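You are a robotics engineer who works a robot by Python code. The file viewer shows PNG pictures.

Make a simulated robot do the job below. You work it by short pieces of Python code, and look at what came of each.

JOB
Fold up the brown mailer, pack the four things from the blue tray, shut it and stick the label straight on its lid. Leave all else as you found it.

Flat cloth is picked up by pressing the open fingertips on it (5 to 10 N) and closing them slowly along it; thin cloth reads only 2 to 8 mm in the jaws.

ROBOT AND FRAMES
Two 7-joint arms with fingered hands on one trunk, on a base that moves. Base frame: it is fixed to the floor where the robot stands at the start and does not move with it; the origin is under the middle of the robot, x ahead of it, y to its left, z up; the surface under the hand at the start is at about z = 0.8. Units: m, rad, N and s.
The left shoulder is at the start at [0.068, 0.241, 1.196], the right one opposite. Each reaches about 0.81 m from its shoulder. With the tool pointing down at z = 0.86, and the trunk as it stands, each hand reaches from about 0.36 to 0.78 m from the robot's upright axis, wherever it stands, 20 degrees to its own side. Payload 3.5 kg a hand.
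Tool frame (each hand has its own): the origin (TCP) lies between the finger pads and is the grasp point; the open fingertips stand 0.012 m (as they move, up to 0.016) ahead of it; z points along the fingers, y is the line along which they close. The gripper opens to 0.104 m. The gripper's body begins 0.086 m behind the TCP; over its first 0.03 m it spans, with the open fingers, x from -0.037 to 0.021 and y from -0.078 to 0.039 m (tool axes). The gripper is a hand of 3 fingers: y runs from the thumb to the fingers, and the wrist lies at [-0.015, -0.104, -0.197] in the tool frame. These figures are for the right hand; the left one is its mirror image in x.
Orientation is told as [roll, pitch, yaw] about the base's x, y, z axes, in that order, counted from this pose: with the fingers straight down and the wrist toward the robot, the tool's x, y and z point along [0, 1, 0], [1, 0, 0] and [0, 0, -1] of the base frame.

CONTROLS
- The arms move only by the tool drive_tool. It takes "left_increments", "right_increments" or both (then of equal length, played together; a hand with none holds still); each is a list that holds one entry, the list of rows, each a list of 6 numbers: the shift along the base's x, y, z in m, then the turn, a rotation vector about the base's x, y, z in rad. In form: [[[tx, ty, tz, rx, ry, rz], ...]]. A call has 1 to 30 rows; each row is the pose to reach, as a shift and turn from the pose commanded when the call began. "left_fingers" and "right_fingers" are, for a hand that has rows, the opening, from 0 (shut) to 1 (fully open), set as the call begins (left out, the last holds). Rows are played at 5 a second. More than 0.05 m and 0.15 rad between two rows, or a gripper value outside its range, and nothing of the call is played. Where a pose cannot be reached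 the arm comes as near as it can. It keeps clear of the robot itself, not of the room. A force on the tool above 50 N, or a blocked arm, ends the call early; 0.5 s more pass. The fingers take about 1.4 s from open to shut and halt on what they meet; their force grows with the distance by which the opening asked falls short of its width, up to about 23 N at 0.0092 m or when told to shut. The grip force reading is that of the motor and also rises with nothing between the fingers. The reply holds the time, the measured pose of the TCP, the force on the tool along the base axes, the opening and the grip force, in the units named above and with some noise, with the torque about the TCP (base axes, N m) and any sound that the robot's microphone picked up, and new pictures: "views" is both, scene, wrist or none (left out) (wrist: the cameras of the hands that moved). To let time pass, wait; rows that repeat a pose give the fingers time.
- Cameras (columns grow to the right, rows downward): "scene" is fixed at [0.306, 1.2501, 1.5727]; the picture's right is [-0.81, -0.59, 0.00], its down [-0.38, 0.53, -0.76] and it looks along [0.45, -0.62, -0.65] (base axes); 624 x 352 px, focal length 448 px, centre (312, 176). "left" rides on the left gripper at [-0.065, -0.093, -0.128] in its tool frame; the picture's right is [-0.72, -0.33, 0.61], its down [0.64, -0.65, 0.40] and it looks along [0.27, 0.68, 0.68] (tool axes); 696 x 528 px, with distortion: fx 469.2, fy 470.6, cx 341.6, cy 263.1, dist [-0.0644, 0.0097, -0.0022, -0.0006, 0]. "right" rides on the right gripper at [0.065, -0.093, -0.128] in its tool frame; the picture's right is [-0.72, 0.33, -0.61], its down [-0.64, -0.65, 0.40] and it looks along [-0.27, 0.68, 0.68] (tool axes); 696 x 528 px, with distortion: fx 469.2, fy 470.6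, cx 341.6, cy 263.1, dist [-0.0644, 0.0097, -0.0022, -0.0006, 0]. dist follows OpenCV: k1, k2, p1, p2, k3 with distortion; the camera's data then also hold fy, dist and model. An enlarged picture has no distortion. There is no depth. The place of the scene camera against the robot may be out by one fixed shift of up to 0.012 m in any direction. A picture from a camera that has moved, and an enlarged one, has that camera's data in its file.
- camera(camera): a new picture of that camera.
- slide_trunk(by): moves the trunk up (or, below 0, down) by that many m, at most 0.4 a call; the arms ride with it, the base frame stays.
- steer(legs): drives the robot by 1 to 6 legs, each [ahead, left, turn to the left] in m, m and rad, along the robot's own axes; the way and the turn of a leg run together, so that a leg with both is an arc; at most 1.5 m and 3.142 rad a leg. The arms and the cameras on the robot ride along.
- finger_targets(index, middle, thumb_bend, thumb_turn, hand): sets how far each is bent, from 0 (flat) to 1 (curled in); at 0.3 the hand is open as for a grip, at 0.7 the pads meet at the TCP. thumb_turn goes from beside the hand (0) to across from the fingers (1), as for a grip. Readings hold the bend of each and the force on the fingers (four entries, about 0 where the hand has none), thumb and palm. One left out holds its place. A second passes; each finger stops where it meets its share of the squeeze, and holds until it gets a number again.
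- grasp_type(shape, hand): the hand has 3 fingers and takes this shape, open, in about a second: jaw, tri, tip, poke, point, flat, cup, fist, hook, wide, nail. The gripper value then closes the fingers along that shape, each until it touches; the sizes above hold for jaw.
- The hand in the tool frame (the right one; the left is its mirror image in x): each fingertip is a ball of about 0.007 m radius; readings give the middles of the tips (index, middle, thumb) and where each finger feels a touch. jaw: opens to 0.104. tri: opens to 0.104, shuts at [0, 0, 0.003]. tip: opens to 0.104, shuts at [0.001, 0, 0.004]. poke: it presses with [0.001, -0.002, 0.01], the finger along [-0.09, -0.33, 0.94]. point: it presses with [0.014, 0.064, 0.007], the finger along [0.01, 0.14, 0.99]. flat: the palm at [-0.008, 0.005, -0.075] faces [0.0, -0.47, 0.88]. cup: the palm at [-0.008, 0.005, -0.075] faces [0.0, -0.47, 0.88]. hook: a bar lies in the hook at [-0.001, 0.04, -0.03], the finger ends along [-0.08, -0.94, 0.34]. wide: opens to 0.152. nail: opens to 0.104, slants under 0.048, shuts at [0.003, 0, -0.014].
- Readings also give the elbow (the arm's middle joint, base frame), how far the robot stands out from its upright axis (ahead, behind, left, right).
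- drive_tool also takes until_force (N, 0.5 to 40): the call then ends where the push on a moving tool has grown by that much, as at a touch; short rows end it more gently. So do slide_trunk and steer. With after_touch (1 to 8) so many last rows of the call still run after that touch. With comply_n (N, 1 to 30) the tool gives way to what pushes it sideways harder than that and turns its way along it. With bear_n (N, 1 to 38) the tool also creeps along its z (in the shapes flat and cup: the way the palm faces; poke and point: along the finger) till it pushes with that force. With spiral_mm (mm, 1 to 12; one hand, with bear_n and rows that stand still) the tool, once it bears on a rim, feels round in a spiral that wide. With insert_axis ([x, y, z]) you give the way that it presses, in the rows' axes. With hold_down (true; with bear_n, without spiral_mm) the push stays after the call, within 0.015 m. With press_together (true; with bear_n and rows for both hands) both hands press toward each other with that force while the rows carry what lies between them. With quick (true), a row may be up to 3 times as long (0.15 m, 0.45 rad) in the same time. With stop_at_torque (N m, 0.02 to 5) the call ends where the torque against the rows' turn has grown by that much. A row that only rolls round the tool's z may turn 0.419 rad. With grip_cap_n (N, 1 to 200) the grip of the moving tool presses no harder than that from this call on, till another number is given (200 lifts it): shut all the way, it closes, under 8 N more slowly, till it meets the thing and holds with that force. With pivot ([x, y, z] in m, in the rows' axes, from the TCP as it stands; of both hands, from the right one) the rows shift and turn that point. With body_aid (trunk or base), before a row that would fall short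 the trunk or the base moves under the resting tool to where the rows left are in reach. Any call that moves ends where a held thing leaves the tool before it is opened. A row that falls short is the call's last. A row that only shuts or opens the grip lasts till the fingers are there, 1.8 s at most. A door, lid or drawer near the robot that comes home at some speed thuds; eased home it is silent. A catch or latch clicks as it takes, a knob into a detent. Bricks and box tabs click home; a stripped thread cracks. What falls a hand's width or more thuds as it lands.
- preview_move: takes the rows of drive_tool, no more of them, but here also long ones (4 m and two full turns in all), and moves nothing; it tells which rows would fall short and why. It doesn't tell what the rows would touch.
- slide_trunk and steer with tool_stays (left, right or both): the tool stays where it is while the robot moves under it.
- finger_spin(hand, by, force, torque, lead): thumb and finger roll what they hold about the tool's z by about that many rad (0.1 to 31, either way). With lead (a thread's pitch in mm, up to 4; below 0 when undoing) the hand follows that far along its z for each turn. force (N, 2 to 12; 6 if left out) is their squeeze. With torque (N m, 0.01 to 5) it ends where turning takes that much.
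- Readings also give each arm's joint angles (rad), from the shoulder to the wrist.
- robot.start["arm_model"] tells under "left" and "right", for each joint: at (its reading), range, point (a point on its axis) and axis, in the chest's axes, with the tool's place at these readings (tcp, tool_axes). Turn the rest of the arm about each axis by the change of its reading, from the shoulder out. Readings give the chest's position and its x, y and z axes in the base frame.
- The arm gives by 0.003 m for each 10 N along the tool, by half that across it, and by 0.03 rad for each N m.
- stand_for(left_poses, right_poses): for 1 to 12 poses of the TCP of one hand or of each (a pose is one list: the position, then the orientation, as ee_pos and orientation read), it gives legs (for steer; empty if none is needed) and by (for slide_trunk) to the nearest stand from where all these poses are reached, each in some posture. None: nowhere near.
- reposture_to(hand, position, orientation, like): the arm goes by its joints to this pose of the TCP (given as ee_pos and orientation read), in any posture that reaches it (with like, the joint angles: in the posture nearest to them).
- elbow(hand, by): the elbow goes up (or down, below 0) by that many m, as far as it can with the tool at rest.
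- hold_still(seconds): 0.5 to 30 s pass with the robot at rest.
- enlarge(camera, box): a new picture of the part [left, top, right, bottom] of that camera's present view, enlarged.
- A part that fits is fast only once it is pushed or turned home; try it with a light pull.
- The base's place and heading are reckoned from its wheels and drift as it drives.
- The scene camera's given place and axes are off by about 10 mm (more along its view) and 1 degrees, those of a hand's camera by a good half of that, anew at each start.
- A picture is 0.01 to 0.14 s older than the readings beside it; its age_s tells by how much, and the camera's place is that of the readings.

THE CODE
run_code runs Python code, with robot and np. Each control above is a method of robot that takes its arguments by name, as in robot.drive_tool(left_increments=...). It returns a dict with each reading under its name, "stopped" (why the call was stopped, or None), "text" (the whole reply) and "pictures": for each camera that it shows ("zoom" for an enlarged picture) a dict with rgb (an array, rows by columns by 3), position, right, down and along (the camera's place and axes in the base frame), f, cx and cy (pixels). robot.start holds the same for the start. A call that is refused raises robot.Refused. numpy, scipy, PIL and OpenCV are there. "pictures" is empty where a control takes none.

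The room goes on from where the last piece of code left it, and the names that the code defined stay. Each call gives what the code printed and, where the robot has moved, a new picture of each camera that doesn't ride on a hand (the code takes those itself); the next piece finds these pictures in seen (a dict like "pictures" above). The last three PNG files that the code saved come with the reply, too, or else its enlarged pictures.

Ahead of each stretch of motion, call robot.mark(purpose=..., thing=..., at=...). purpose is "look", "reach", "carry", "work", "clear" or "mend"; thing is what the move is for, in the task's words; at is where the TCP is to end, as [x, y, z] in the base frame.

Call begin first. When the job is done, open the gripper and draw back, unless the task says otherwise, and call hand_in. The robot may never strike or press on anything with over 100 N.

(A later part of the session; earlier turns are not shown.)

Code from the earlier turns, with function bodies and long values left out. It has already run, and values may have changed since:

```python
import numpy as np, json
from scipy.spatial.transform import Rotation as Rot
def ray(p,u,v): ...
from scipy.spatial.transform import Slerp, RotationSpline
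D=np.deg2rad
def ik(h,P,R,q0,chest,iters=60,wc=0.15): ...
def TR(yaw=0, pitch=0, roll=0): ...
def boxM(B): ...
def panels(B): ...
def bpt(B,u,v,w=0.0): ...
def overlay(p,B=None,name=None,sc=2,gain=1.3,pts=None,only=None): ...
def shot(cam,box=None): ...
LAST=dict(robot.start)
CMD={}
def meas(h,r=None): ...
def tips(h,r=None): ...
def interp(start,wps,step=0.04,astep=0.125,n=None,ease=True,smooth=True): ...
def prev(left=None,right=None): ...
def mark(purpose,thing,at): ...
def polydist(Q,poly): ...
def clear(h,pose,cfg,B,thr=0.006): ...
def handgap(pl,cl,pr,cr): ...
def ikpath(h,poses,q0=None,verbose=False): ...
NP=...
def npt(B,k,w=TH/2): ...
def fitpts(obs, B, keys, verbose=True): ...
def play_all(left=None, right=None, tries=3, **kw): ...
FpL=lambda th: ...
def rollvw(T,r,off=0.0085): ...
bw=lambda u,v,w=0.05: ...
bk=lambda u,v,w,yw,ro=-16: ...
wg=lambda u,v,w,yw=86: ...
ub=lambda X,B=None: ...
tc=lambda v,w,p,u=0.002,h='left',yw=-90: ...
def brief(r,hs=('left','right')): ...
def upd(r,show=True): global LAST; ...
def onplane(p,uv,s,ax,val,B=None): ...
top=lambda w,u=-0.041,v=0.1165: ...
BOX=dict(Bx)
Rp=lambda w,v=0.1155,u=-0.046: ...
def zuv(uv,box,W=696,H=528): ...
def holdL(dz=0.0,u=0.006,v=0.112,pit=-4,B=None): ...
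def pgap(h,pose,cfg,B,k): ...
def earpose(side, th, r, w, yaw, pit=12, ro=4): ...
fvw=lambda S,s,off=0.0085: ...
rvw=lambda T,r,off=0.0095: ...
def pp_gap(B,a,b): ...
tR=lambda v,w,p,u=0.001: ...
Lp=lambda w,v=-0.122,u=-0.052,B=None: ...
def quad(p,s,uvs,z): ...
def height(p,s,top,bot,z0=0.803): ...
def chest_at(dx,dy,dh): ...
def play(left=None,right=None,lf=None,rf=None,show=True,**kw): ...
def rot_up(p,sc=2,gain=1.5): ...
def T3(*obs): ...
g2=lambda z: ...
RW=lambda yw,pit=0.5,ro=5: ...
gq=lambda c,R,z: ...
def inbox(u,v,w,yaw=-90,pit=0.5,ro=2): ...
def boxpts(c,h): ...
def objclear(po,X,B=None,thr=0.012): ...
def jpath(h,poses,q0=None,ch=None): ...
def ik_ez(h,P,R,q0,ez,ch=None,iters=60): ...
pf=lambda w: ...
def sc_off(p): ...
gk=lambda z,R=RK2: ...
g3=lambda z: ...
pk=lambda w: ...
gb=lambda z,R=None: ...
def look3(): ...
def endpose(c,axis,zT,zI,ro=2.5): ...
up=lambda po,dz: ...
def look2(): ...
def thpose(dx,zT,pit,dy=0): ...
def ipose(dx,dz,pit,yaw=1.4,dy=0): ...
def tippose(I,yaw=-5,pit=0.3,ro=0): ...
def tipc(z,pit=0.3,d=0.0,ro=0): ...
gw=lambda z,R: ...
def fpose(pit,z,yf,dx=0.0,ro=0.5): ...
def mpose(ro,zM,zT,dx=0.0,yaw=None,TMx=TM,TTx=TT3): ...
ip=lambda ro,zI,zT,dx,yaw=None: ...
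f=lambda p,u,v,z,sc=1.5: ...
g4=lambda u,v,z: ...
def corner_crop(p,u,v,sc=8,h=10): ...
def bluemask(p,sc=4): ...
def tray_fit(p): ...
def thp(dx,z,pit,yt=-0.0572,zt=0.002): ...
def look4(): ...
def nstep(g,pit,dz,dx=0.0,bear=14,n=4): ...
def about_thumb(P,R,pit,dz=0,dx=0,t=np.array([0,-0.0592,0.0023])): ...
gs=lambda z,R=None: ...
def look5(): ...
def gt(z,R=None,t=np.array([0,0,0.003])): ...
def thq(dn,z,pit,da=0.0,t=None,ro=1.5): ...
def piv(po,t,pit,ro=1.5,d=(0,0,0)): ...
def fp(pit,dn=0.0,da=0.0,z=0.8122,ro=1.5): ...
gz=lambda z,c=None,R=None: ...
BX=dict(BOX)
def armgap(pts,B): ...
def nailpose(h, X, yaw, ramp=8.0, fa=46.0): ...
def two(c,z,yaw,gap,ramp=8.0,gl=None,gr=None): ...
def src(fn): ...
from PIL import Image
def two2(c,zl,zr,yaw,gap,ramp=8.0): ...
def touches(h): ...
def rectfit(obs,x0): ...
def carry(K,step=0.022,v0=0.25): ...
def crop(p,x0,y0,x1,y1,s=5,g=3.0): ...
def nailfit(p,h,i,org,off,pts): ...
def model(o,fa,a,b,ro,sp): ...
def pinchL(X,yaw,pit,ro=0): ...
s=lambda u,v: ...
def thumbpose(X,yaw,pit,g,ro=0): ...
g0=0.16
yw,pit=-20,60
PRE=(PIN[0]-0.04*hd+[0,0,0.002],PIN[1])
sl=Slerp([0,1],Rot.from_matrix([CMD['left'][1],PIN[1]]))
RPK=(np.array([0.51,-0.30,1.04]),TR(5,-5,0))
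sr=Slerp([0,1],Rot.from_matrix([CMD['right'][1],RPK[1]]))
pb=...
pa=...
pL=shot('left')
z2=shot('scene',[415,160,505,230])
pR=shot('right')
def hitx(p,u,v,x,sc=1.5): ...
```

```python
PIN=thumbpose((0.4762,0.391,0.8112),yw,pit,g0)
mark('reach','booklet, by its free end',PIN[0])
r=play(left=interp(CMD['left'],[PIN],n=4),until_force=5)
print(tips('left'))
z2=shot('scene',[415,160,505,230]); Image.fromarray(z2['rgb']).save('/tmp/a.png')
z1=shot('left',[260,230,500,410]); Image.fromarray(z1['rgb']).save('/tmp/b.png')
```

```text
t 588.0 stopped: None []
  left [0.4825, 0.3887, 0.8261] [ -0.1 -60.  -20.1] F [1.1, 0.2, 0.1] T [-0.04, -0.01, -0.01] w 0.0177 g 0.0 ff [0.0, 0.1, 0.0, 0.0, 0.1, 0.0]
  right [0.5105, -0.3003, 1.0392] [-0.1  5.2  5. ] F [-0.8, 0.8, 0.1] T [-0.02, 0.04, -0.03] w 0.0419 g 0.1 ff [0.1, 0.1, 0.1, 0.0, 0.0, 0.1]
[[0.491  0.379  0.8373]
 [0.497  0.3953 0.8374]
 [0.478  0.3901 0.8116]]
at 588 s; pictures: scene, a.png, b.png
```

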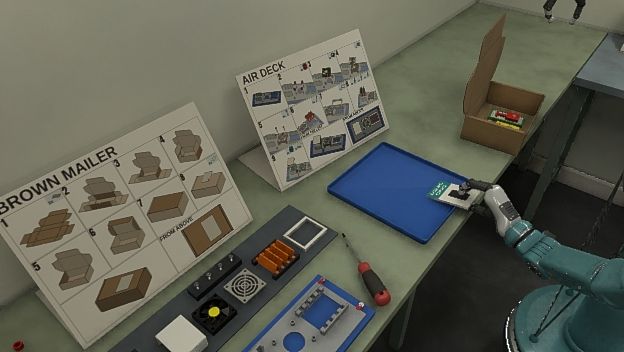

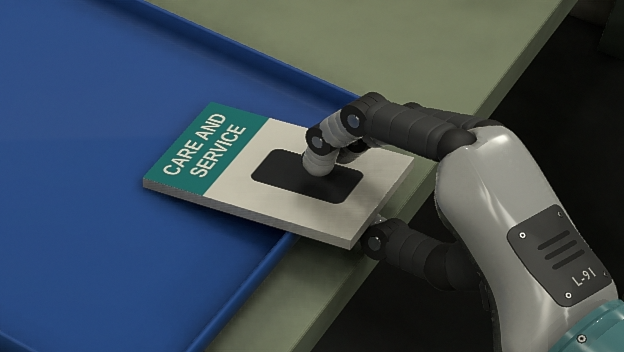

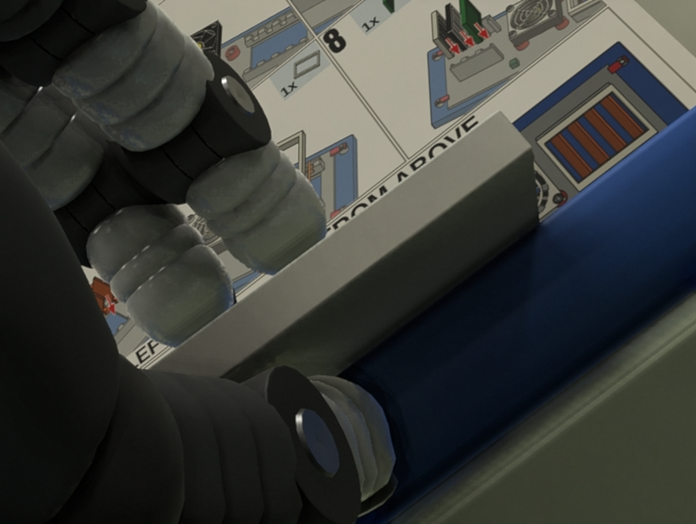

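```python
r=play(left=[PIN]*4,lf=0,grip_cap_n=14)
print(tips('left'),touches('left'))
z2=shot('scene',[415,160,505,230]); Image.fromarray(z2['rgb']).save('/tmp/a.png')
z1=shot('left',[260,230,500,410]); Image.fromarray(z1['rgb']).save('/tmp/b.png')
```

```text
t 589.4 stopped: None [('left_mean force', [0.27, 0.08, 0.65]), ('right_mean force', [-0.21, 0.18, 0.0])]
  extra: ['left_touch: [[-0.0075, 0.0014, 0.0047], [0.0103, 0.0009, 0.0052], [0.0, -0.0045, 0.0026]]']
  left [0.4826, 0.3899, 0.8278] [  0.  -60.2 -19.9] F [0.3, 0.4, 1.0] T [-0.04, 0.0, 0.03] w 0.0018 g 14.0 ff [10.6, 3.9, 0.0, 0.1, 13.0, 0.0]
  right [0.5105, -0.3002, 1.0393] [0.  5.2 5.3] F [0.4, -0.6, 0.1] T [-0.04, 0.0, 0.0] w 0.0419 g 0.1 ff [0.1, 0.1, 0.0, 0.0, 0.0, 0.0]
[[0.4862 0.3809 0.8315]
 [0.4931 0.3981 0.8316]
 [0.4805 0.3908 0.8176]] [array([0.4845, 0.3812, 0.8267]), array([0.4908, 0.3979, 0.826 ]), array([0.4826, 0.3899, 0.8226])]
at 589 s; pictures: scene, a.png, b.png
```

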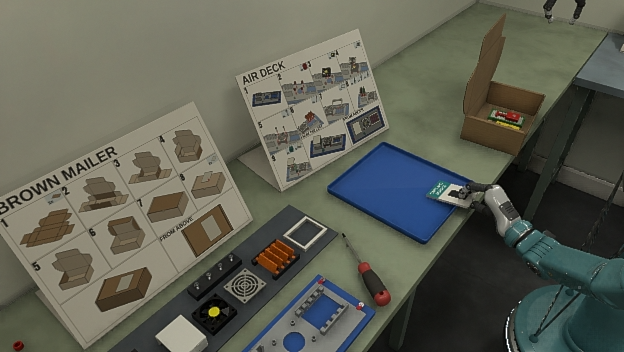

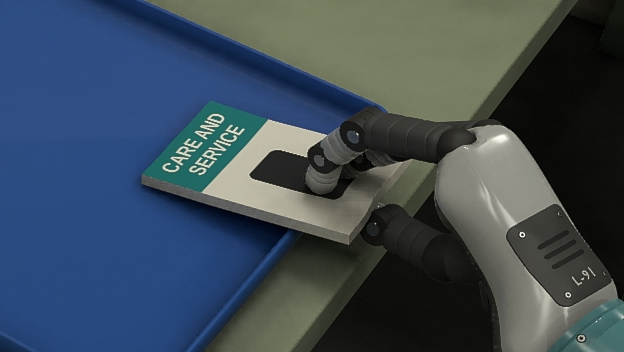

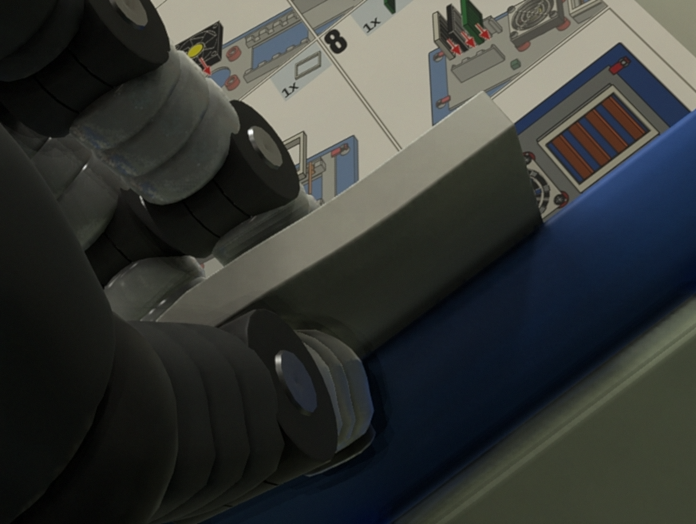

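```python
print(NP); print(BX); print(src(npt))
pR=shot('right'); pL=shot('left'); ps=shot('scene',[440,0,560,160])
overlay(pR,BX,'/tmp/a.png',1.5,1.3); overlay(pL,BX,'/tmp/b.png',1.5,1.2); overlay(sc_off(ps),BX,'/tmp/c.png',2,1.3);
```

```text
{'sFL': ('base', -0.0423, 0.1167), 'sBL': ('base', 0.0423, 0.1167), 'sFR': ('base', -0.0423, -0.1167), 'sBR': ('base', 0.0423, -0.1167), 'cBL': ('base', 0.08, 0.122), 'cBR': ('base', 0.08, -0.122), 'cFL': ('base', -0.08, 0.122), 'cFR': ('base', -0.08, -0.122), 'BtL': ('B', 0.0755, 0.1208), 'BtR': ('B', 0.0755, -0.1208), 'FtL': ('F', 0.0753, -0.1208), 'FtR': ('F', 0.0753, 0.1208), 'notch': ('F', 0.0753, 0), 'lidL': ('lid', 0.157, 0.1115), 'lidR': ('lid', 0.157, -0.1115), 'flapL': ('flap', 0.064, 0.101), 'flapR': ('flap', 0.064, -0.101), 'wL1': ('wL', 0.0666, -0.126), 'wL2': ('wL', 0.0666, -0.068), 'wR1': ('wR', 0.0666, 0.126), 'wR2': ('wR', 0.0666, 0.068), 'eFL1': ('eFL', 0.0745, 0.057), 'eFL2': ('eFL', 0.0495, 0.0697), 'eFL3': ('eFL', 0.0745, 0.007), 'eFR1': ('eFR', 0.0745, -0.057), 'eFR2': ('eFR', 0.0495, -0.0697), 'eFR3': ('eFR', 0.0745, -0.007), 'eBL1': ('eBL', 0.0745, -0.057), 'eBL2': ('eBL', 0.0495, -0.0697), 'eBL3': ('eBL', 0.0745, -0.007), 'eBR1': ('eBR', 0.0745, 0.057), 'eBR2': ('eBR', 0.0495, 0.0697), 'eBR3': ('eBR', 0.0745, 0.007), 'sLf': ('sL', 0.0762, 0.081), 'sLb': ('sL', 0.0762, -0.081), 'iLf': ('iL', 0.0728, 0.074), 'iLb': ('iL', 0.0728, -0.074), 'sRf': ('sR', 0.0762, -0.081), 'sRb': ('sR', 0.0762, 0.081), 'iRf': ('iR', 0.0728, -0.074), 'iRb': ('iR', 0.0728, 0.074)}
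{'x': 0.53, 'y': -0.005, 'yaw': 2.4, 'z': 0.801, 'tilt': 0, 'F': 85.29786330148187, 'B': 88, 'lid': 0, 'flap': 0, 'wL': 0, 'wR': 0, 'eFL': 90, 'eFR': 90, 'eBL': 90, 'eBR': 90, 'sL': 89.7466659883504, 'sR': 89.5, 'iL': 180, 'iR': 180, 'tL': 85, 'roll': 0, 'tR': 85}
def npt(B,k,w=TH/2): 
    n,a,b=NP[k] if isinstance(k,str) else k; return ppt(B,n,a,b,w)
at 589 s; pictures: a.png, b.png, c.png
```

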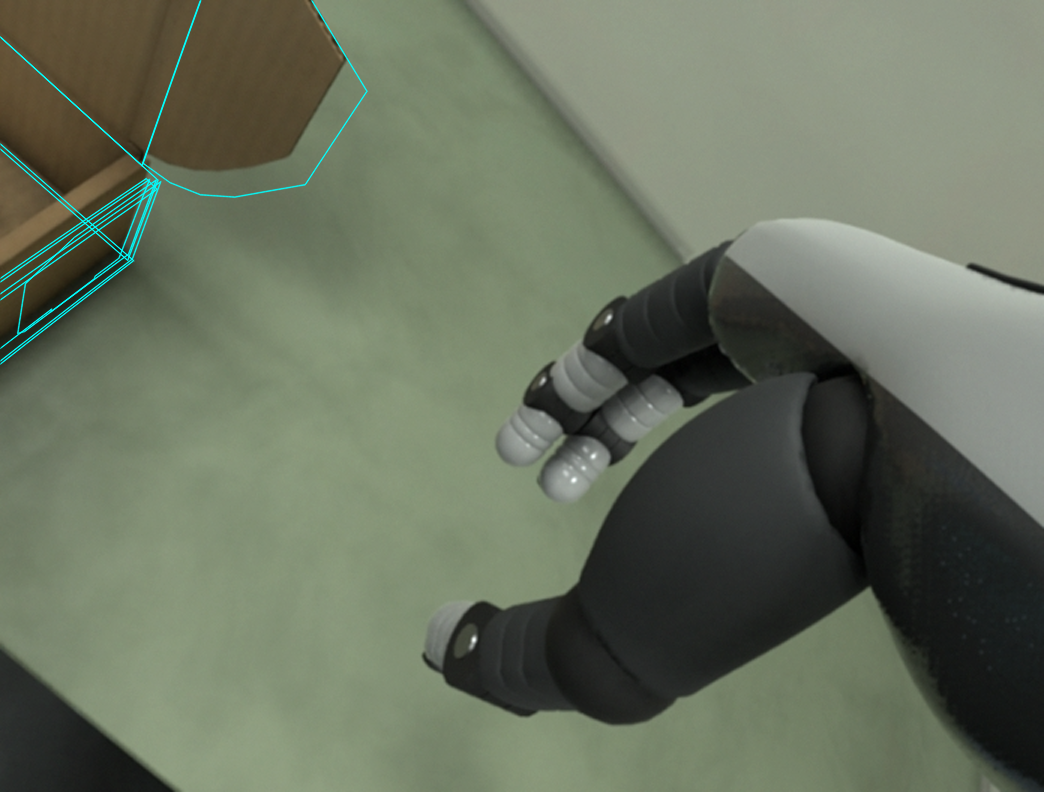

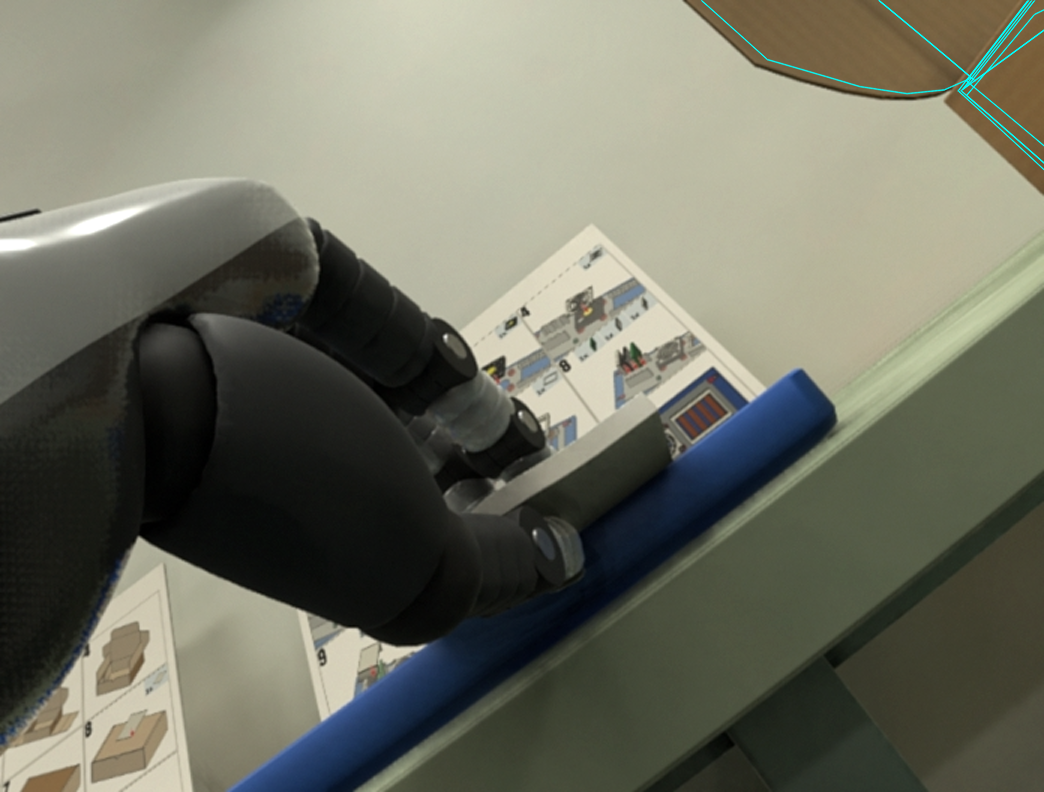

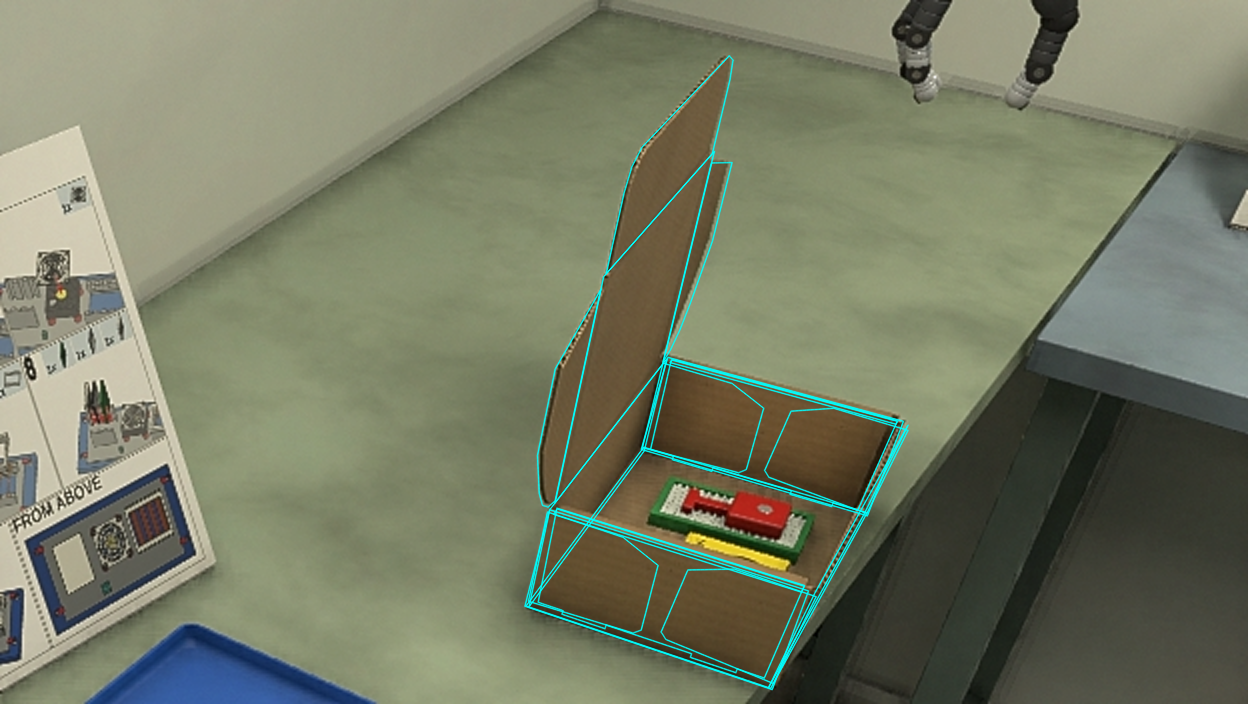

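```python
BX=fitpts([(pR,1.5,{'wR1':(345,60),'wR2':(291,155),'sRb':(148,167),'cBR':(125,247)}),(pL,1.5,{'wL2':(756,65),'sLb':(947,101)})],BX,['x','y','yaw'])
BOX=dict(BX)
# booklet points in the tool frame (nominal: in the tool's x-z plane, long axis 18 deg toward +x)
ax=np.array([np.sin(D(18)),0,np.cos(D(18))]); sd=np.array([np.cos(D(18)),0,-np.sin(D(18))])
BK=np.array([np.array([0,-0.001,0.004])+ax*a+sd*b for a in (-0.022,0.03,0.083) for b in (-0.037,0,0.037)])
Mi=np.linalg.inv(boxM(BX)); tobox=lambda X:(np.atleast_2d(X)@Mi[:3,:3].T+Mi[:3,3])
for yw_,pit_,u_,v_,w_ in ((-95,50,-0.012,0.01,0.083),(-100,50,-0.012,0.0,0.083),(-100,55,-0.012,-0.005,0.075),(-100,45,-0.012,0.0,0.088),(-100,30,-0.012,0.025,0.06),(-100,15,-0.012,0.03,0.05)):
    po=(bpt(BX,u_,v_,w_),TR(yw_+BX['yaw'],pit_,0)); bk=tobox(BK@po[1].T+po[0])
    print(yw_,pit_,'far',bk[6].round(3),bk[8].round(3),'near',bk[0].round(3),bk[2].round(3),clear('left',po,0.05,BX,0.015),clear('left',po,0.3,BX,0.015))
    pb=interp(CMD['left'],[(PIN[0]+[0.01,-0.02,0.10],PIN[1]),(np.array([0.51,0.20,0.965]),TR(-60,55,0)),(po[0]+[0,0.02,0.06],po[1]),po]); print('    ',ikpath('left',pb))
```

```text
{'x': 0.53, 'y': 0.0031, 'yaw': 3.507}
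  res {'wR1': 3.2, 'wR2': 3.2, 'sRb': 1.6, 'cBR': 2.9, 'wL2': 1.3, 'sLb': 1.5}
-95 50 far [-0.028 -0.061  0.022] [ 0.044 -0.049  0.036] near [-0.053  0.018  0.086] [0.018 0.03  0.1  ] [] []
     ('err 0.0000 margin 0.33 elbow z 1.034', array([ 1.29, -0.07, -1.94,  0.79,  0.31,  0.89,  0.93]))
-100 50 far [-0.034 -0.069  0.022] [ 0.039 -0.064  0.036] near [-0.053  0.012  0.086] [0.02  0.017 0.1  ] ['wL/wrist+ 14'] ['wL/wrist+ 14']
     ('err 0.0001 margin 0.18 elbow z 1.034', array([ 1.24, -0.22, -1.9 ,  0.48,  0.18,  1.1 ,  1.04]))
-100 55 far [-0.035 -0.079  0.02 ] [ 0.038 -0.073  0.033] near [-0.052  0.007  0.077] [0.02  0.014 0.09 ] ['eBL/flange- 8', 'sL/flange- 2', 'tL/flange- 2', 'iL/flange+ 6'] ['eBL/flange- 8', 'sL/flange- 2', 'tL/flange- 2', 'iL/flange+ 6']
     ('err 0.0102 margin 0.01 elbow z 1.034', array([ 1.14, -0.39, -1.88,  0.1 ,  0.19,  1.34,  1.02]))
-100 45 far [-0.033 -0.063  0.021] [ 0.039 -0.06   0.037] near [-0.053  0.012  0.091] [0.02  0.016 0.107] ['wL/wrist+ 11'] ['wL/wrist+ 11']
     ('err 0.0000 margin 0.24 elbow z 1.034', array([ 1.33, -0.16, -1.94,  0.66,  0.16,  0.96,  1.09]))
-100 30 far [-0.029 -0.019 -0.022] [ 0.042 -0.02  -0.002] near [-0.053  0.036  0.064] [0.019 0.035 0.084] [] []
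     ('err 0.0000 margin 0.29 elbow z 1.034', array([ 1.44, -0.11, -2.04,  0.84,  0.02,  0.78,  1.26]))
-100 15 far [-0.025  0.009 -0.041] [ 0.045  0.002 -0.019] near [-0.053  0.04   0.055] [0.017 0.033 0.077] [] []
     ('err 0.0000 margin 0.22 elbow z 1.033', array([ 1.56, -0.18, -2.12,  0.9 , -0.23,  0.67,  1.58]))
at 589 s; pictures: none, as the robot has not moved
```

```python
RP_=TR(-95+BX['yaw'],50,0); HOV=(bpt(BX,-0.010,0.03,0.145),RP_)
pb=interp(CMD['left'],[(PIN[0]+[0.002,-0.003,0.045],TR(-21,60,0)),(PIN[0]+[0.008,-0.05,0.12],TR(-32,59,0)),(np.array([0.505,0.19,0.975]),TR(-62,55,0)),HOV],step=0.035)
print(len(pb),ikpath('left',pb),[c_ for p in pb for c_ in [clear('left',p,0.05,BX,0.02)] if c_])
g_=9
for p in pb[3:]:
    Wp=BK@p[1].T+p[0]; g_=min(g_,min(polydist((Wp-M[:3,3])@M[:3,:3],poly).min() for k,(M,poly) in panels(BX).items()))
print('booklet gap',g_); assert g_>0.015
mark('carry','booklet into the mailer',HOV[0])
r=play_all(left=pb)
pL=shot('left'); ps=shot('scene',[440,50,560,160])
pts=list(BK@meas('left')[1].T+meas('left')[0])
overlay(pL,BX,'/tmp/b.png',1.5,1.2,pts); overlay(sc_off(ps),BX,'/tmp/c.png',2,1.3,pts,['zz']);
```

```text
15 ('err 0.0000 margin 0.45 elbow z 1.031', array([ 1.48,  0.06, -1.99,  1.1 ,  0.46,  0.78,  0.92])) []
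booklet gap 0.01789524935421589
t 592.9 stopped: None []
  extra: ['left_touch: [[-0.0071, 0.0008, 0.0046], [0.0111, 0.0009, 0.0034], [-0.0002, -0.005, 0.003]]']
  left [0.5167, 0.0327, 0.9467] [  0.3 -50.2 -91.7] F [-0.6, 0.1, -0.5] T [0.0, -0.01, -0.02] w 0.0012 g 14.1 ff [9.6, 4.6, 0.0, 0.0, 14.5, 0.0]
  right [0.5104, -0.3, 1.0393] [0.  5.2 5.3] F [0.8, -0.2, 0.3] T [-0.01, 0.02, 0.02] w 0.0419 g 0.1 ff [0.0, 0.1, 0.0, 0.0, 0.0, 0.0]
at 593 s; pictures: scene, b.png, c.png
```

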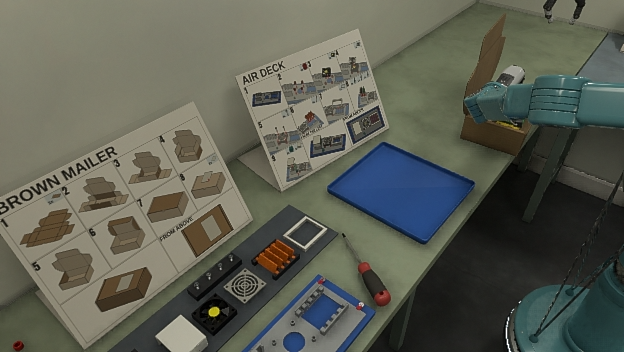

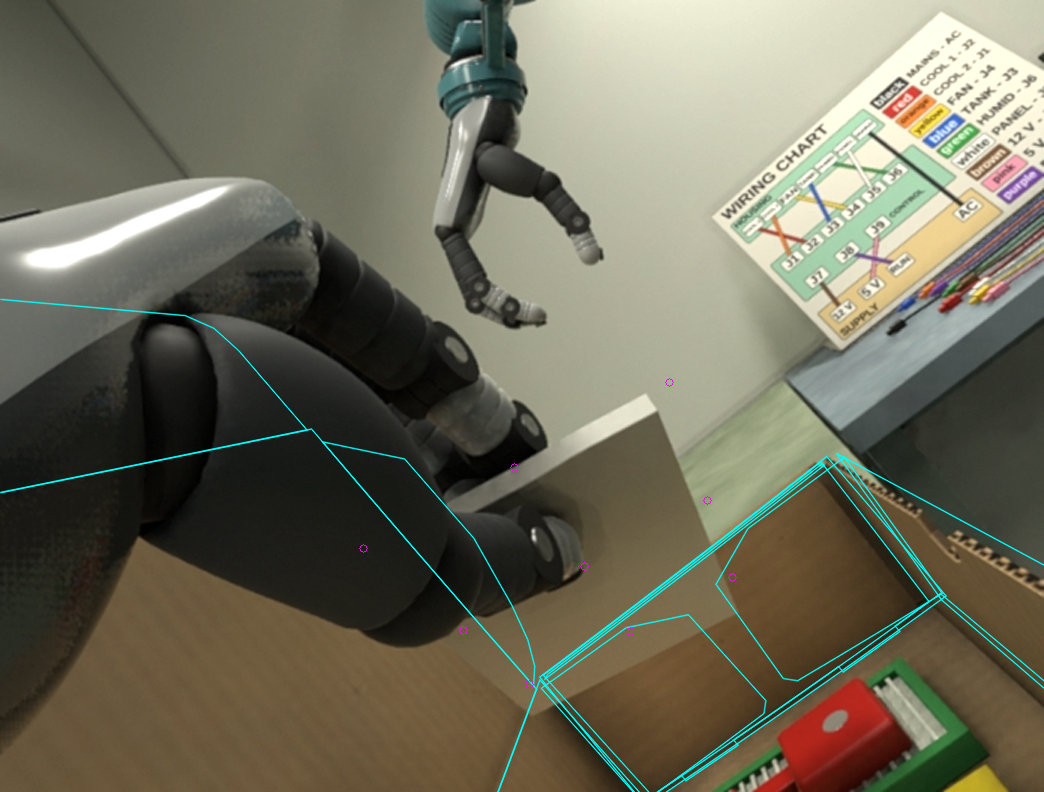

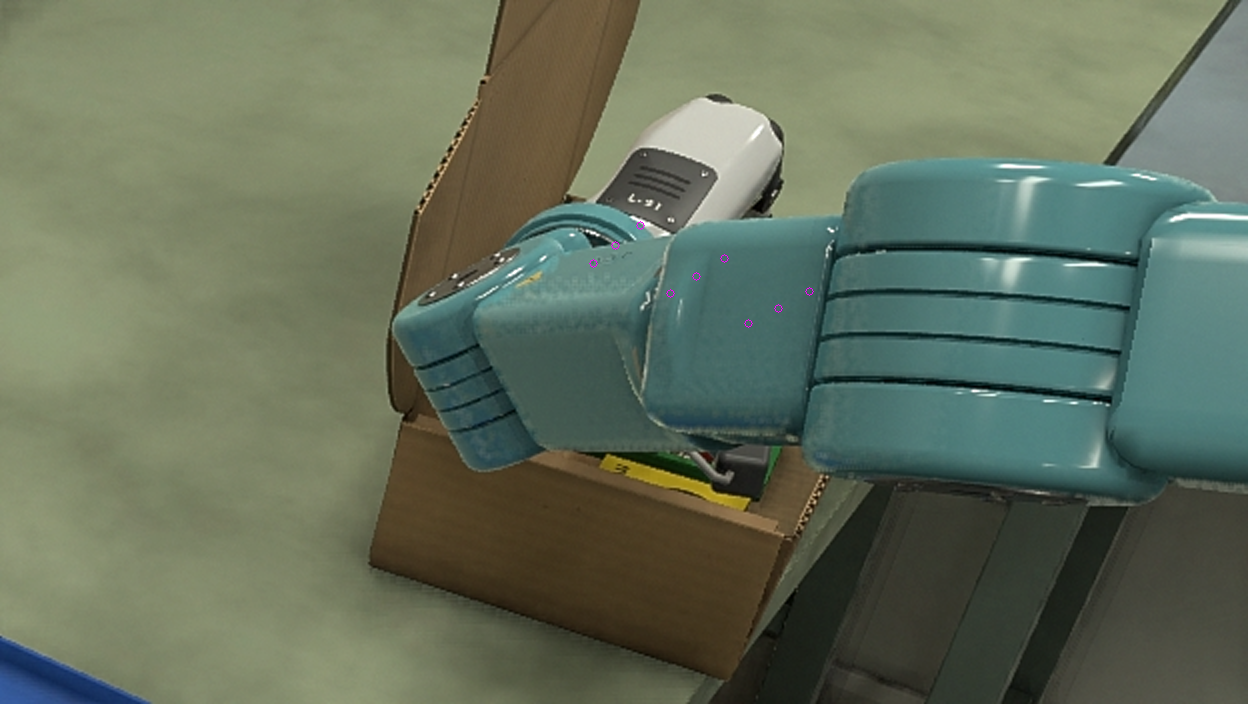

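```python
P0,R0=meas('left'); pin=P0+R0@[0,-0.001,0.004]
for uv,L_ in (((737,616),np.hypot(0.083,0.036)),((530,716),np.hypot(0.083,0.038))):
    d_=ray(pL,*s(*uv)); d_=d_[1] if isinstance(d_,tuple) else d_; d_=d_/np.linalg.norm(d_); o=pL['position']-pin
    t=-(o@d_)+np.sqrt((o@d_)**2-o@o+L_**2); print(tobox(pL['position']+t*d_).round(3))
print('key',tobox(f(pL,835,720,0.824)).round(3),tobox(f(pL,800,715,0.824)).round(3),tobox(f(pL,890,730,0.824)).round(3))
def bp(u,v,w,yw_,pit_): return (bpt(BX,u,v,w),TR(yw_+BX['yaw'],pit_,0))
K1=[bp(-0.010,0.004,0.100,-95,50),bp(-0.010,0.004,0.086,-95,50)]
K2=[bp(-0.010,0.018,0.078,-95,42),bp(-0.010,0.036,0.068,-95,32),bp(-0.010,0.056,0.066,-95,22),bp(-0.012,0.066,0.085,-93,18),bp(-0.02,0.07,0.13,-85,15)]
for p in K1: print(clear('left',p,0.05,BX,0.016))
for p in K2: print(clear('left',p,0.25,BX,0.016),tobox(p[0]+p[1]@[0,-0.021,0.003]).round(3))
print(ikpath('left',interp(CMD['left'],K1+K2)))
```

```text
[[-0.021 -0.033  0.076]]
[[ 0.048 -0.021  0.093]]
key [[-0.021 -0.05   0.023]] [[-0.011 -0.066  0.023]] [[-0.035 -0.028  0.023]]
[]
[]
[] [[-0.009  0.032  0.062]]
['tL/thumb0- 16', 'iL/thumb0- 15'] [[-0.009  0.052  0.054]]
['sL/thumb1+ 14', 'tL/thumb1- 10', 'iL/thumb1- 9'] [[-0.008  0.074  0.055]]
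['tL/thumb1- 16', 'iL/thumb1- 15'] [[-0.011  0.085  0.076]]
[] [[-0.022  0.089  0.122]]
('err 0.0000 margin 0.32 elbow z 1.086', array([ 1.9 ,  0.05, -2.2 ,  1.51, -0.09,  0.24,  1.78]))
at 593 s; pictures: none, as the robot has not moved
```

```python
K1=[bp(-0.010,0.008,0.108,-95,50),bp(-0.010,0.002,0.087,-95,50)]
mark('carry','booklet into the mailer',K1[-1][0])
r=play(left=interp(CMD['left'],K1,step=0.018),show=False)
pL=shot('left'); overlay(pL,BX,'/tmp/a.png',1.2,1.2,None,['zz'])
print(LAST['left_contact_force'],LAST['left_grip_force'])
if not r['stopped']:
    K2=[bp(-0.010,0.016,0.076,-95,42),bp(-0.010,0.035,0.066,-95,32),bp(-0.010,0.055,0.064,-95,23)]
    pth=interp(CMD['left'],K2,step=0.012,astep=0.08)
    mark('clear','booklet',K2[-1][0])
    r=play(left=[CMD['left']]+pth,lf=0.22,grip_cap_n=200)
    pL=shot('left'); overlay(pL,BX,'/tmp/b.png',1.5,1.2,None,['zz'])
```

```text
[-0.1, -0.7, 0.4] 13.9
t 597.1 stopped: None []
  left [0.5176, 0.0595, 0.8651] [  0.  -23.2 -91.7] F [0.4, 1.0, 0.4] T [0.01, -0.02, 0.0] w 0.0252 g 0.1 ff [0.0, 0.0, 0.1, 0.0, 0.0, 0.0]
  right [0.5104, -0.3003, 1.0394] [-0.1  5.3  5.2] F [-0.2, 0.5, 0.3] T [0.01, 0.02, -0.03] w 0.0419 g 0.1 ff [0.0, 0.1, 0.0, 0.1, 0.0, 0.1]
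at 597 s; pictures: scene, a.png, b.png
```

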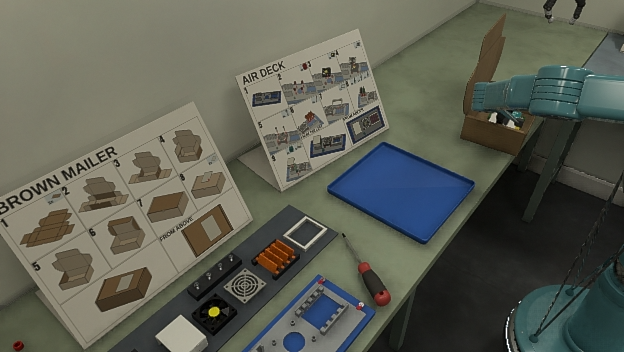

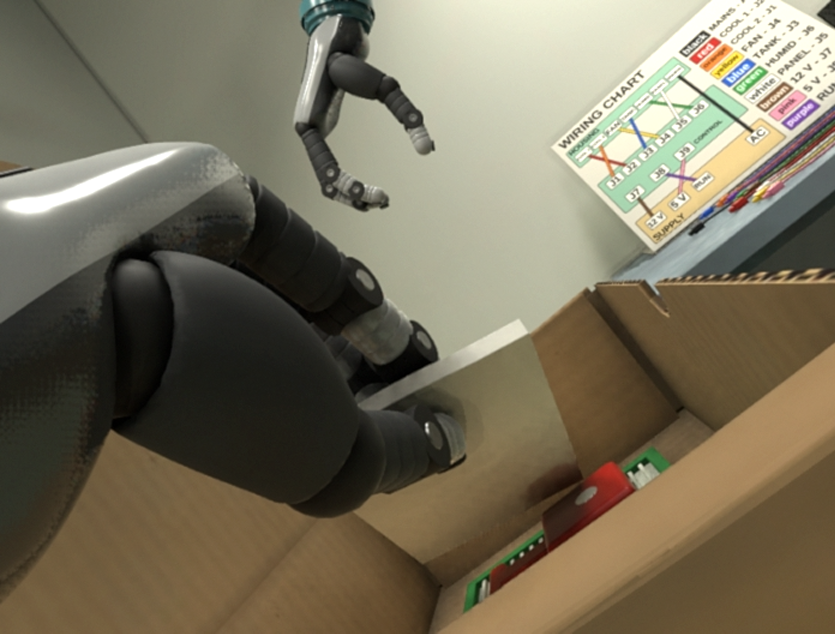

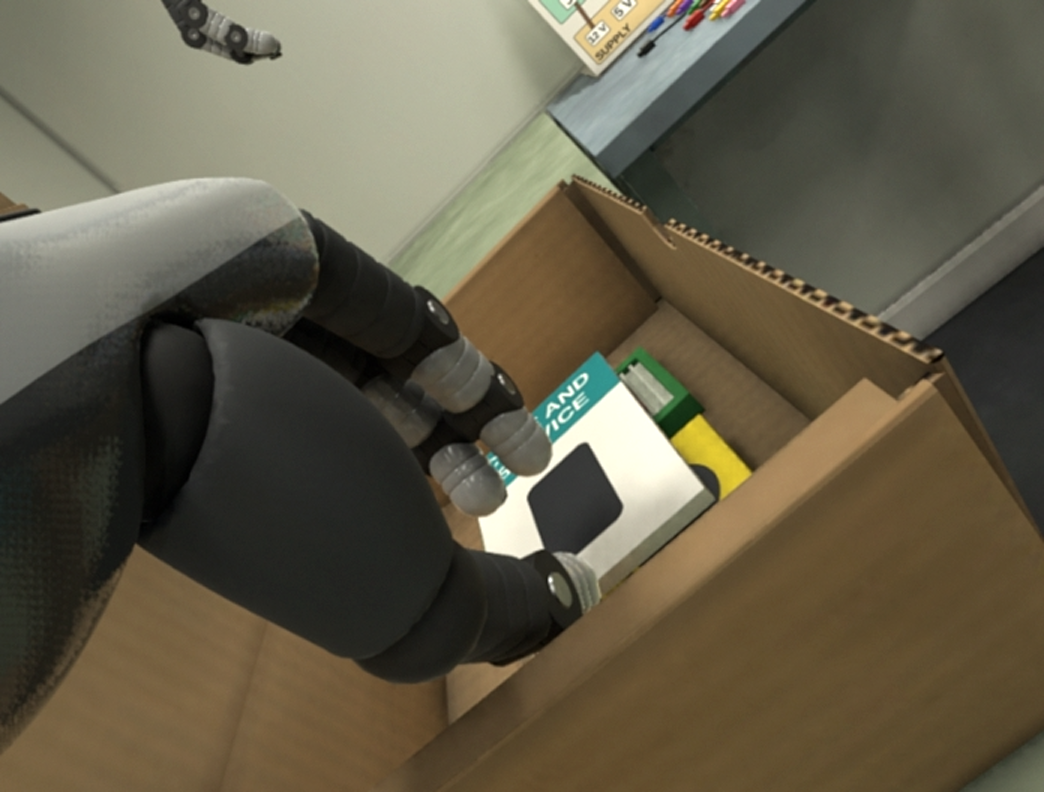

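```python
def wingpose(h,phi,lam,B,r=0.038,hh=0.120,al=20,ga=15,back=0.0,skew=0.0):
    s_=1 if h=='left' else -1; k='wL' if h=='left' else 'wR'
    M=panels(dict(B,lid=lam,**{k:phi}))[k][0]; d=M[:3,0]; up=-s_*M[:3,1]; no=-M[:3,2]
    z=-(up*np.cos(D(ga))+d*np.sin(D(ga))); z2=z*np.cos(D(al))-no*np.sin(D(al)); y2=no*np.cos(D(al))+z*np.sin(D(al))
    R=np.column_stack([np.cross(y2,z2),y2,z2]); X=M[:3,3]+d*r+up*hh-z*back
    return (X-R@np.array([0.0012*s_,0,0.0035]),R)
def wingpath(B,lamE=56,phiE=98,**kw):
    ph=list(np.linspace(0,phiE,14)[1:]); seq=[(p,0) for p in ph]+[(phiE,l) for l in np.linspace(0,lamE,9)[1:]]
    return seq,[wingpose('left',p,l,B,**kw) for p,l in seq],[wingpose('right',p,l,B,**kw) for p,l in seq]
B0=dict(BX); seq,WL,WR=wingpath(B0)
print(wingpose('right',0,0,B0)[0].round(3),wingpose('right',0,0,B0)[1].round(2)); print(WR[12][0].round(3),WR[12][1].round(2)); print(WR[-1][0].round(3),WR[-1][1].round(2))
for i in (0,3,6,9,12,16,20):
    p,l=seq[i]; Bq=dict(B0,lid=l,wL=p,wR=p); print(round(p),round(l),handgap(WL[i],0.03,WR[i],0.03),[c_ for c_ in clear('right',WR[i],0.03,Bq,0.015) if not c_.startswith('wR')])
def stand(bx,by,hd,dz):
    x0,y0,h0=LAST['robot x, y, heading']; c,A=chest_at(bx-x0,by-y0,hd-np.degrees(h0)); return c+[0,0,dz],A
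def evalpath(h,poses,ch,q0):
    q=np.array(q0,float); q,e,m,pts=ik(h,poses[0][0],poses[0][1],q,ch,iters=80); qs=[q]; we=e; wm=m; dm=[]
    for P,R in poses[1:]:
        q,e,m,pts=ik(h,P,R,q,ch,iters=20); qs.append(q); we=max(we,e); wm=min(wm,m); dm.append(np.linalg.norm(pts[5]-pts[1]))
    qs=np.array(qs); return 'err %.3f m %.2f dq %.2f d %.2f-%.2f'%(we,wm,np.abs(np.diff(qs,axis=0)).max(),min(dm),max(dm)),qs[0].round(2),qs[-1].round(2)
S0=[wingpose('right',0,0,B0)]
for bx in (0.05,-0.02,-0.08):
    for dz in (0,0.12,0.22):
        ch=stand(bx,-0.03,3.5,dz); print(bx,dz,*evalpath('right',S0+WR,ch,LAST['right_joint angles']))
```

```text
[ 0.627 -0.14   1.   ] [[-0.05  0.92 -0.39]
 [ 0.96  0.15  0.22]
 [ 0.26 -0.36 -0.9 ]]
[ 0.586 -0.101  1.001] [[ 0.97  0.    0.24]
 [-0.08 -0.94  0.32]
 [ 0.23 -0.33 -0.92]]
[ 0.497 -0.107  0.919] [[ 0.36  0.3   0.88]
 [-0.11 -0.93  0.36]
 [ 0.93 -0.23 -0.3 ]]
8 0 (np.float64(0.194), 'cam', 'cam') []
30 0 (np.float64(0.156), 'cam', 'cam') []
53 0 (np.float64(0.121), 'cam', 'cam') []
75 0 (np.float64(0.095), 'cam', 'cam') []
98 0 (np.float64(0.051), 'wrist', 'wrist') []
98 28 (np.float64(0.051), 'wrist', 'wrist') []
98 56 (np.float64(0.051), 'wrist', 'wrist') []
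0.05 0 err 0.081 m 0.00 dq 0.49 d 0.30-0.47 [ 1.45  0.56 -1.12  1.39  1.3  -1.47  0.79] [ 0.04  0.13 -0.82  2.17 -1.04 -1.42  2.59]
0.05 0.12 err 0.000 m 0.01 dq 0.35 d 0.36-0.48 [ 1.2   0.52 -1.08  1.32  1.13 -1.3   0.71] [-0.08  0.08 -0.7   1.78 -1.22 -1.1   2.94]
0.05 0.22 err 0.101 m 0.00 dq 0.30 d 0.43-0.51 [ 1.07  0.43 -1.12  1.1   1.08 -1.09  0.59] [-0.06 -0.06 -0.55  1.32 -1.54 -0.88  3.  ]
-0.02 0 err 0.011 m 0.00 dq 0.36 d 0.35-0.54 [ 1.52  0.32 -1.04  0.86  1.24 -1.45  0.48] [ 0.29  0.18 -0.82  2.   -0.83 -1.46  2.65]
-0.02 0.12 err 0.000 m 0.09 dq 0.31 d 0.41-0.55 [ 1.33  0.27 -1.02  0.74  1.16 -1.24  0.38] [ 0.12  0.05 -0.67  1.62 -1.09 -1.07  2.91]
-0.02 0.22 err 0.096 m 0.00 dq 0.37 d 0.47-0.58 [ 1.26  0.12 -1.13  0.36  1.29 -0.99  0.16] [ 0.12 -0.12 -0.46  1.13 -1.52 -0.8   3.  ]
-0.08 0 err 0.030 m 0.05 dq 0.38 d 0.40-0.58 [ 1.62  0.1  -0.95  0.33  1.13 -1.38  0.21] [ 0.48  0.19 -0.82  1.82 -0.7  -1.42  2.71]
-0.08 0.12 err 0.042 m 0.08 dq 0.41 d 0.45-0.58 [ 1.43  0.1  -1.04  0.33  1.19 -1.17  0.18] [ 0.29  0.02 -0.64  1.43 -1.02 -1.02  2.92]
-0.08 0.22 err 0.116 m 0.00 dq 0.45 d 0.51-0.58 [ 1.27  0.1  -1.15  0.33  1.27 -0.99  0.16] [ 0.33 -0.15 -0.43  0.89 -1.51 -0.76  3.  ]
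at 597 s; pictures: none, as the robot has not moved
```

```python
def wingpose(h,phi,lam,B,r=0.038,hh=0.120,al=20,ga=15,back=0.0,out=False):
    # out: thumb on the wing's outer face; al leans the wrist toward the fingers' side
    s_=1 if h=='left' else -1; k='wL' if h=='left' else 'wR'
    M=panels(dict(B,lid=lam,**{k:phi}))[k][0]; d=M[:3,0]; up=-s_*M[:3,1]; no=-M[:3,2]*(-1 if out else 1)
    z=-(up*np.cos(D(ga))+d*np.sin(D(ga))); z2=z*np.cos(D(al))-no*np.sin(D(al)); y2=no*np.cos(D(al))+z*np.sin(D(al))
    R=np.column_stack([np.cross(y2,z2),y2,z2]); X=M[:3,3]+d*r+up*hh-z*back
    return (X-R@np.array([0.0012*s_,0,0.0035]),R)
seeds={'neg':[1.3,0.5,-1.1,1.3,1.2,-1.3,0.7],'pos':[1.3,0.5,-1.1,1.3,-1.9,1.3,-2.4],'neg2':[1.3,0.5,-1.1,1.3,1.2,-1.3,-2.0],'pos2':[1.3,0.5,-1.1,1.3,-1.9,1.3,1.0],'low':[0.8,0.3,-0.2,1.4,0,-1.4,0]}
for out,al,g1,g2 in ((True,15,25,25),(True,15,45,20),(True,0,45,20),(False,20,5,5),(False,25,25,10)):
    seq=[(p,0) for p in np.linspace(0,98,14)]+[(98,l) for l in np.linspace(0,56,9)[1:]]
    Pp=[wingpose('right',p,l,B0,al=al,ga=g1+(g2-g1)*l/56,out=out) for p,l in seq]
    for bx,dz in ((0.07,0),(0.07,0.15),(0.0,0.05),(0.0,0.15)):
        ch=stand(bx,-0.03,3.5,dz); res=[]
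        for k,q0 in seeds.items():
            o=evalpath('right',Pp,ch,q0); res.append((float(o[0].split()[1])>0.002,-float(o[0].split()[3]),k,o))
        res.sort(key=lambda t:t[:2]); print(out,al,g1,g2,bx,dz,res[0][2],*res[0][3])
```

```text
True 15 25 25 0.07 0 neg err 0.000 m 0.06 dq 0.29 d 0.25-0.52 [ 1.64  0.43 -1.42  0.97  2.04 -1.78 -2.61] [ 0.91  0.7  -1.81  2.3  -0.83 -1.39  0.24]
True 15 25 25 0.07 0.15 low err 0.000 m 0.19 dq 0.28 d 0.34-0.54 [ 1.31  0.32 -1.21  0.76  1.7  -1.69 -2.81] [ 0.38  0.57 -1.43  1.74 -1.29 -0.98  0.51]
True 15 25 25 0.0 0.05 neg2 err 0.048 m 0.12 dq 0.30 d 0.33-0.58 [ 1.57  0.13 -1.13  0.33  1.62 -1.89 -2.88] [ 0.75  0.67 -1.54  1.99 -0.86 -1.06  0.32]
True 15 25 25 0.0 0.15 neg2 err 0.074 m 0.12 dq 0.36 d 0.39-0.58 [ 1.4   0.13 -1.13  0.33  1.56 -1.74 -2.89] [ 0.37  0.49 -1.19  1.59 -1.3  -0.74  0.51]
True 15 45 20 0.07 0 neg err 0.000 m 0.06 dq 0.27 d 0.25-0.52 [ 1.43  0.51 -1.11  0.95  2.07 -1.79 -2.76] [ 0.75  0.73 -1.58  2.35 -0.72 -1.28  0.11]
True 15 45 20 0.07 0.15 neg err 0.033 m 0.00 dq 0.34 d 0.34-0.55 [ 1.2   0.32 -0.92  0.59  1.73 -1.75 -3.  ] [-0.11  0.35 -0.73  1.81 -1.33 -0.42  0.15]
True 15 45 20 0.0 0.05 neg2 err 0.079 m 0.05 dq 0.29 d 0.33-0.58 [ 1.46  0.25 -0.91  0.4   1.73 -1.9  -2.9 ] [ 0.48  0.63 -1.17  2.04 -0.72 -0.87  0.02]
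True 15 45 20 0.0 0.15 neg2 err 0.118 m 0.01 dq 0.32 d 0.39-0.58 [ 1.3   0.24 -0.93  0.39  1.69 -1.77 -2.9 ] [ 0.03  0.24 -0.6   1.66 -1.1  -0.28 -0.07]
True 0 45 20 0.07 0 neg err 0.904 m 0.00 dq 1.51 d 0.25-0.58 [ 1.62  0.08 -1.31  0.03  2.05 -2.01  2.98] [ 0.56  0.92 -1.34  2.34 -0.81 -0.76  0.19]
True 0 45 20 0.07 0.15 pos2 err 0.042 m 0.03 dq 0.52 d 0.35-0.58 [ 1.31  0.22 -1.06  0.37 -1.35  1.98 -0.07] [-0.08  0.49 -0.69  1.78 -2.04 -0.18  0.99]
True 0 45 20 0.0 0.05 pos2 err 0.081 m 0.01 dq 0.37 d 0.33-0.58 [ 1.51  0.22 -1.    0.33 -1.38  2.    0.04] [-0.05  0.24 -0.32  2.   -2.41  0.39  1.28]
True 0 45 20 0.0 0.15 neg2 err 0.159 m 0.01 dq 0.37 d 0.40-0.58 [ 1.36  0.22 -0.95  0.33  1.66 -2.   -2.86] [ 0.07  0.39 -0.59  1.62 -0.02  0.07 -1.01]
False 20 5 5 0.07 0 pos err 0.000 m 0.13 dq 0.20 d 0.29-0.46 [ 1.67  0.57 -1.46  1.49 -1.76  1.44 -2.21] [ 1.85 -0.04 -2.44  2.28 -2.38  1.82  1.28]
False 20 5 5 0.07 0.15 pos err 0.000 m 0.06 dq 0.20 d 0.37-0.48 [ 1.37  0.53 -1.48  1.38 -1.99  1.21 -2.23] [ 1.34  0.03 -2.51  1.82 -2.78  1.79  1.13]
False 20 5 5 0.0 0.05 pos err 0.000 m 0.20 dq 0.27 d 0.36-0.53 [ 1.59  0.37 -1.44  1.01 -1.8   1.33 -2.49] [ 1.65  0.16 -2.37  1.99 -2.66  1.71  0.95]
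False 20 5 5 0.0 0.15 low err 0.000 m 0.13 dq 0.27 d 0.41-0.54 [ 1.07  0.04 -0.36  0.87  0.33 -1.49  0.27] [ 0.1   0.07 -0.67  1.66 -0.9  -1.14  2.77]
False 25 25 10 0.07 0 pos err 0.000 m 0.04 dq 0.21 d 0.28-0.46 [ 1.45  0.65 -1.17  1.4  -1.6   1.36 -2.41] [ 1.82 -0.07 -2.53  2.29 -2.53  1.88  1.36]
False 25 25 10 0.07 0.15 neg err 0.000 m 0.10 dq 0.23 d 0.36-0.49 [ 1.13  0.57 -1.09  1.25  1.35 -1.17  0.56] [-0.21  0.03 -0.57  1.8  -1.18 -0.87  2.85]
False 25 25 10 0.0 0.05 low err 0.000 m 0.10 dq 0.26 d 0.35-0.53 [ 1.21  0.12 -0.21  0.84  0.67 -1.66  0.22] [ 0.12  0.16 -0.7   2.   -0.8  -1.24  2.6 ]
False 25 25 10 0.0 0.15 neg err 0.000 m 0.22 dq 0.28 d 0.40-0.55 [ 1.29  0.28 -1.05  0.6   1.42 -1.19  0.2 ] [-0.01  0.01 -0.53  1.65 -1.04 -0.86  2.79]
at 597 s; pictures: none, as the robot has not moved
```

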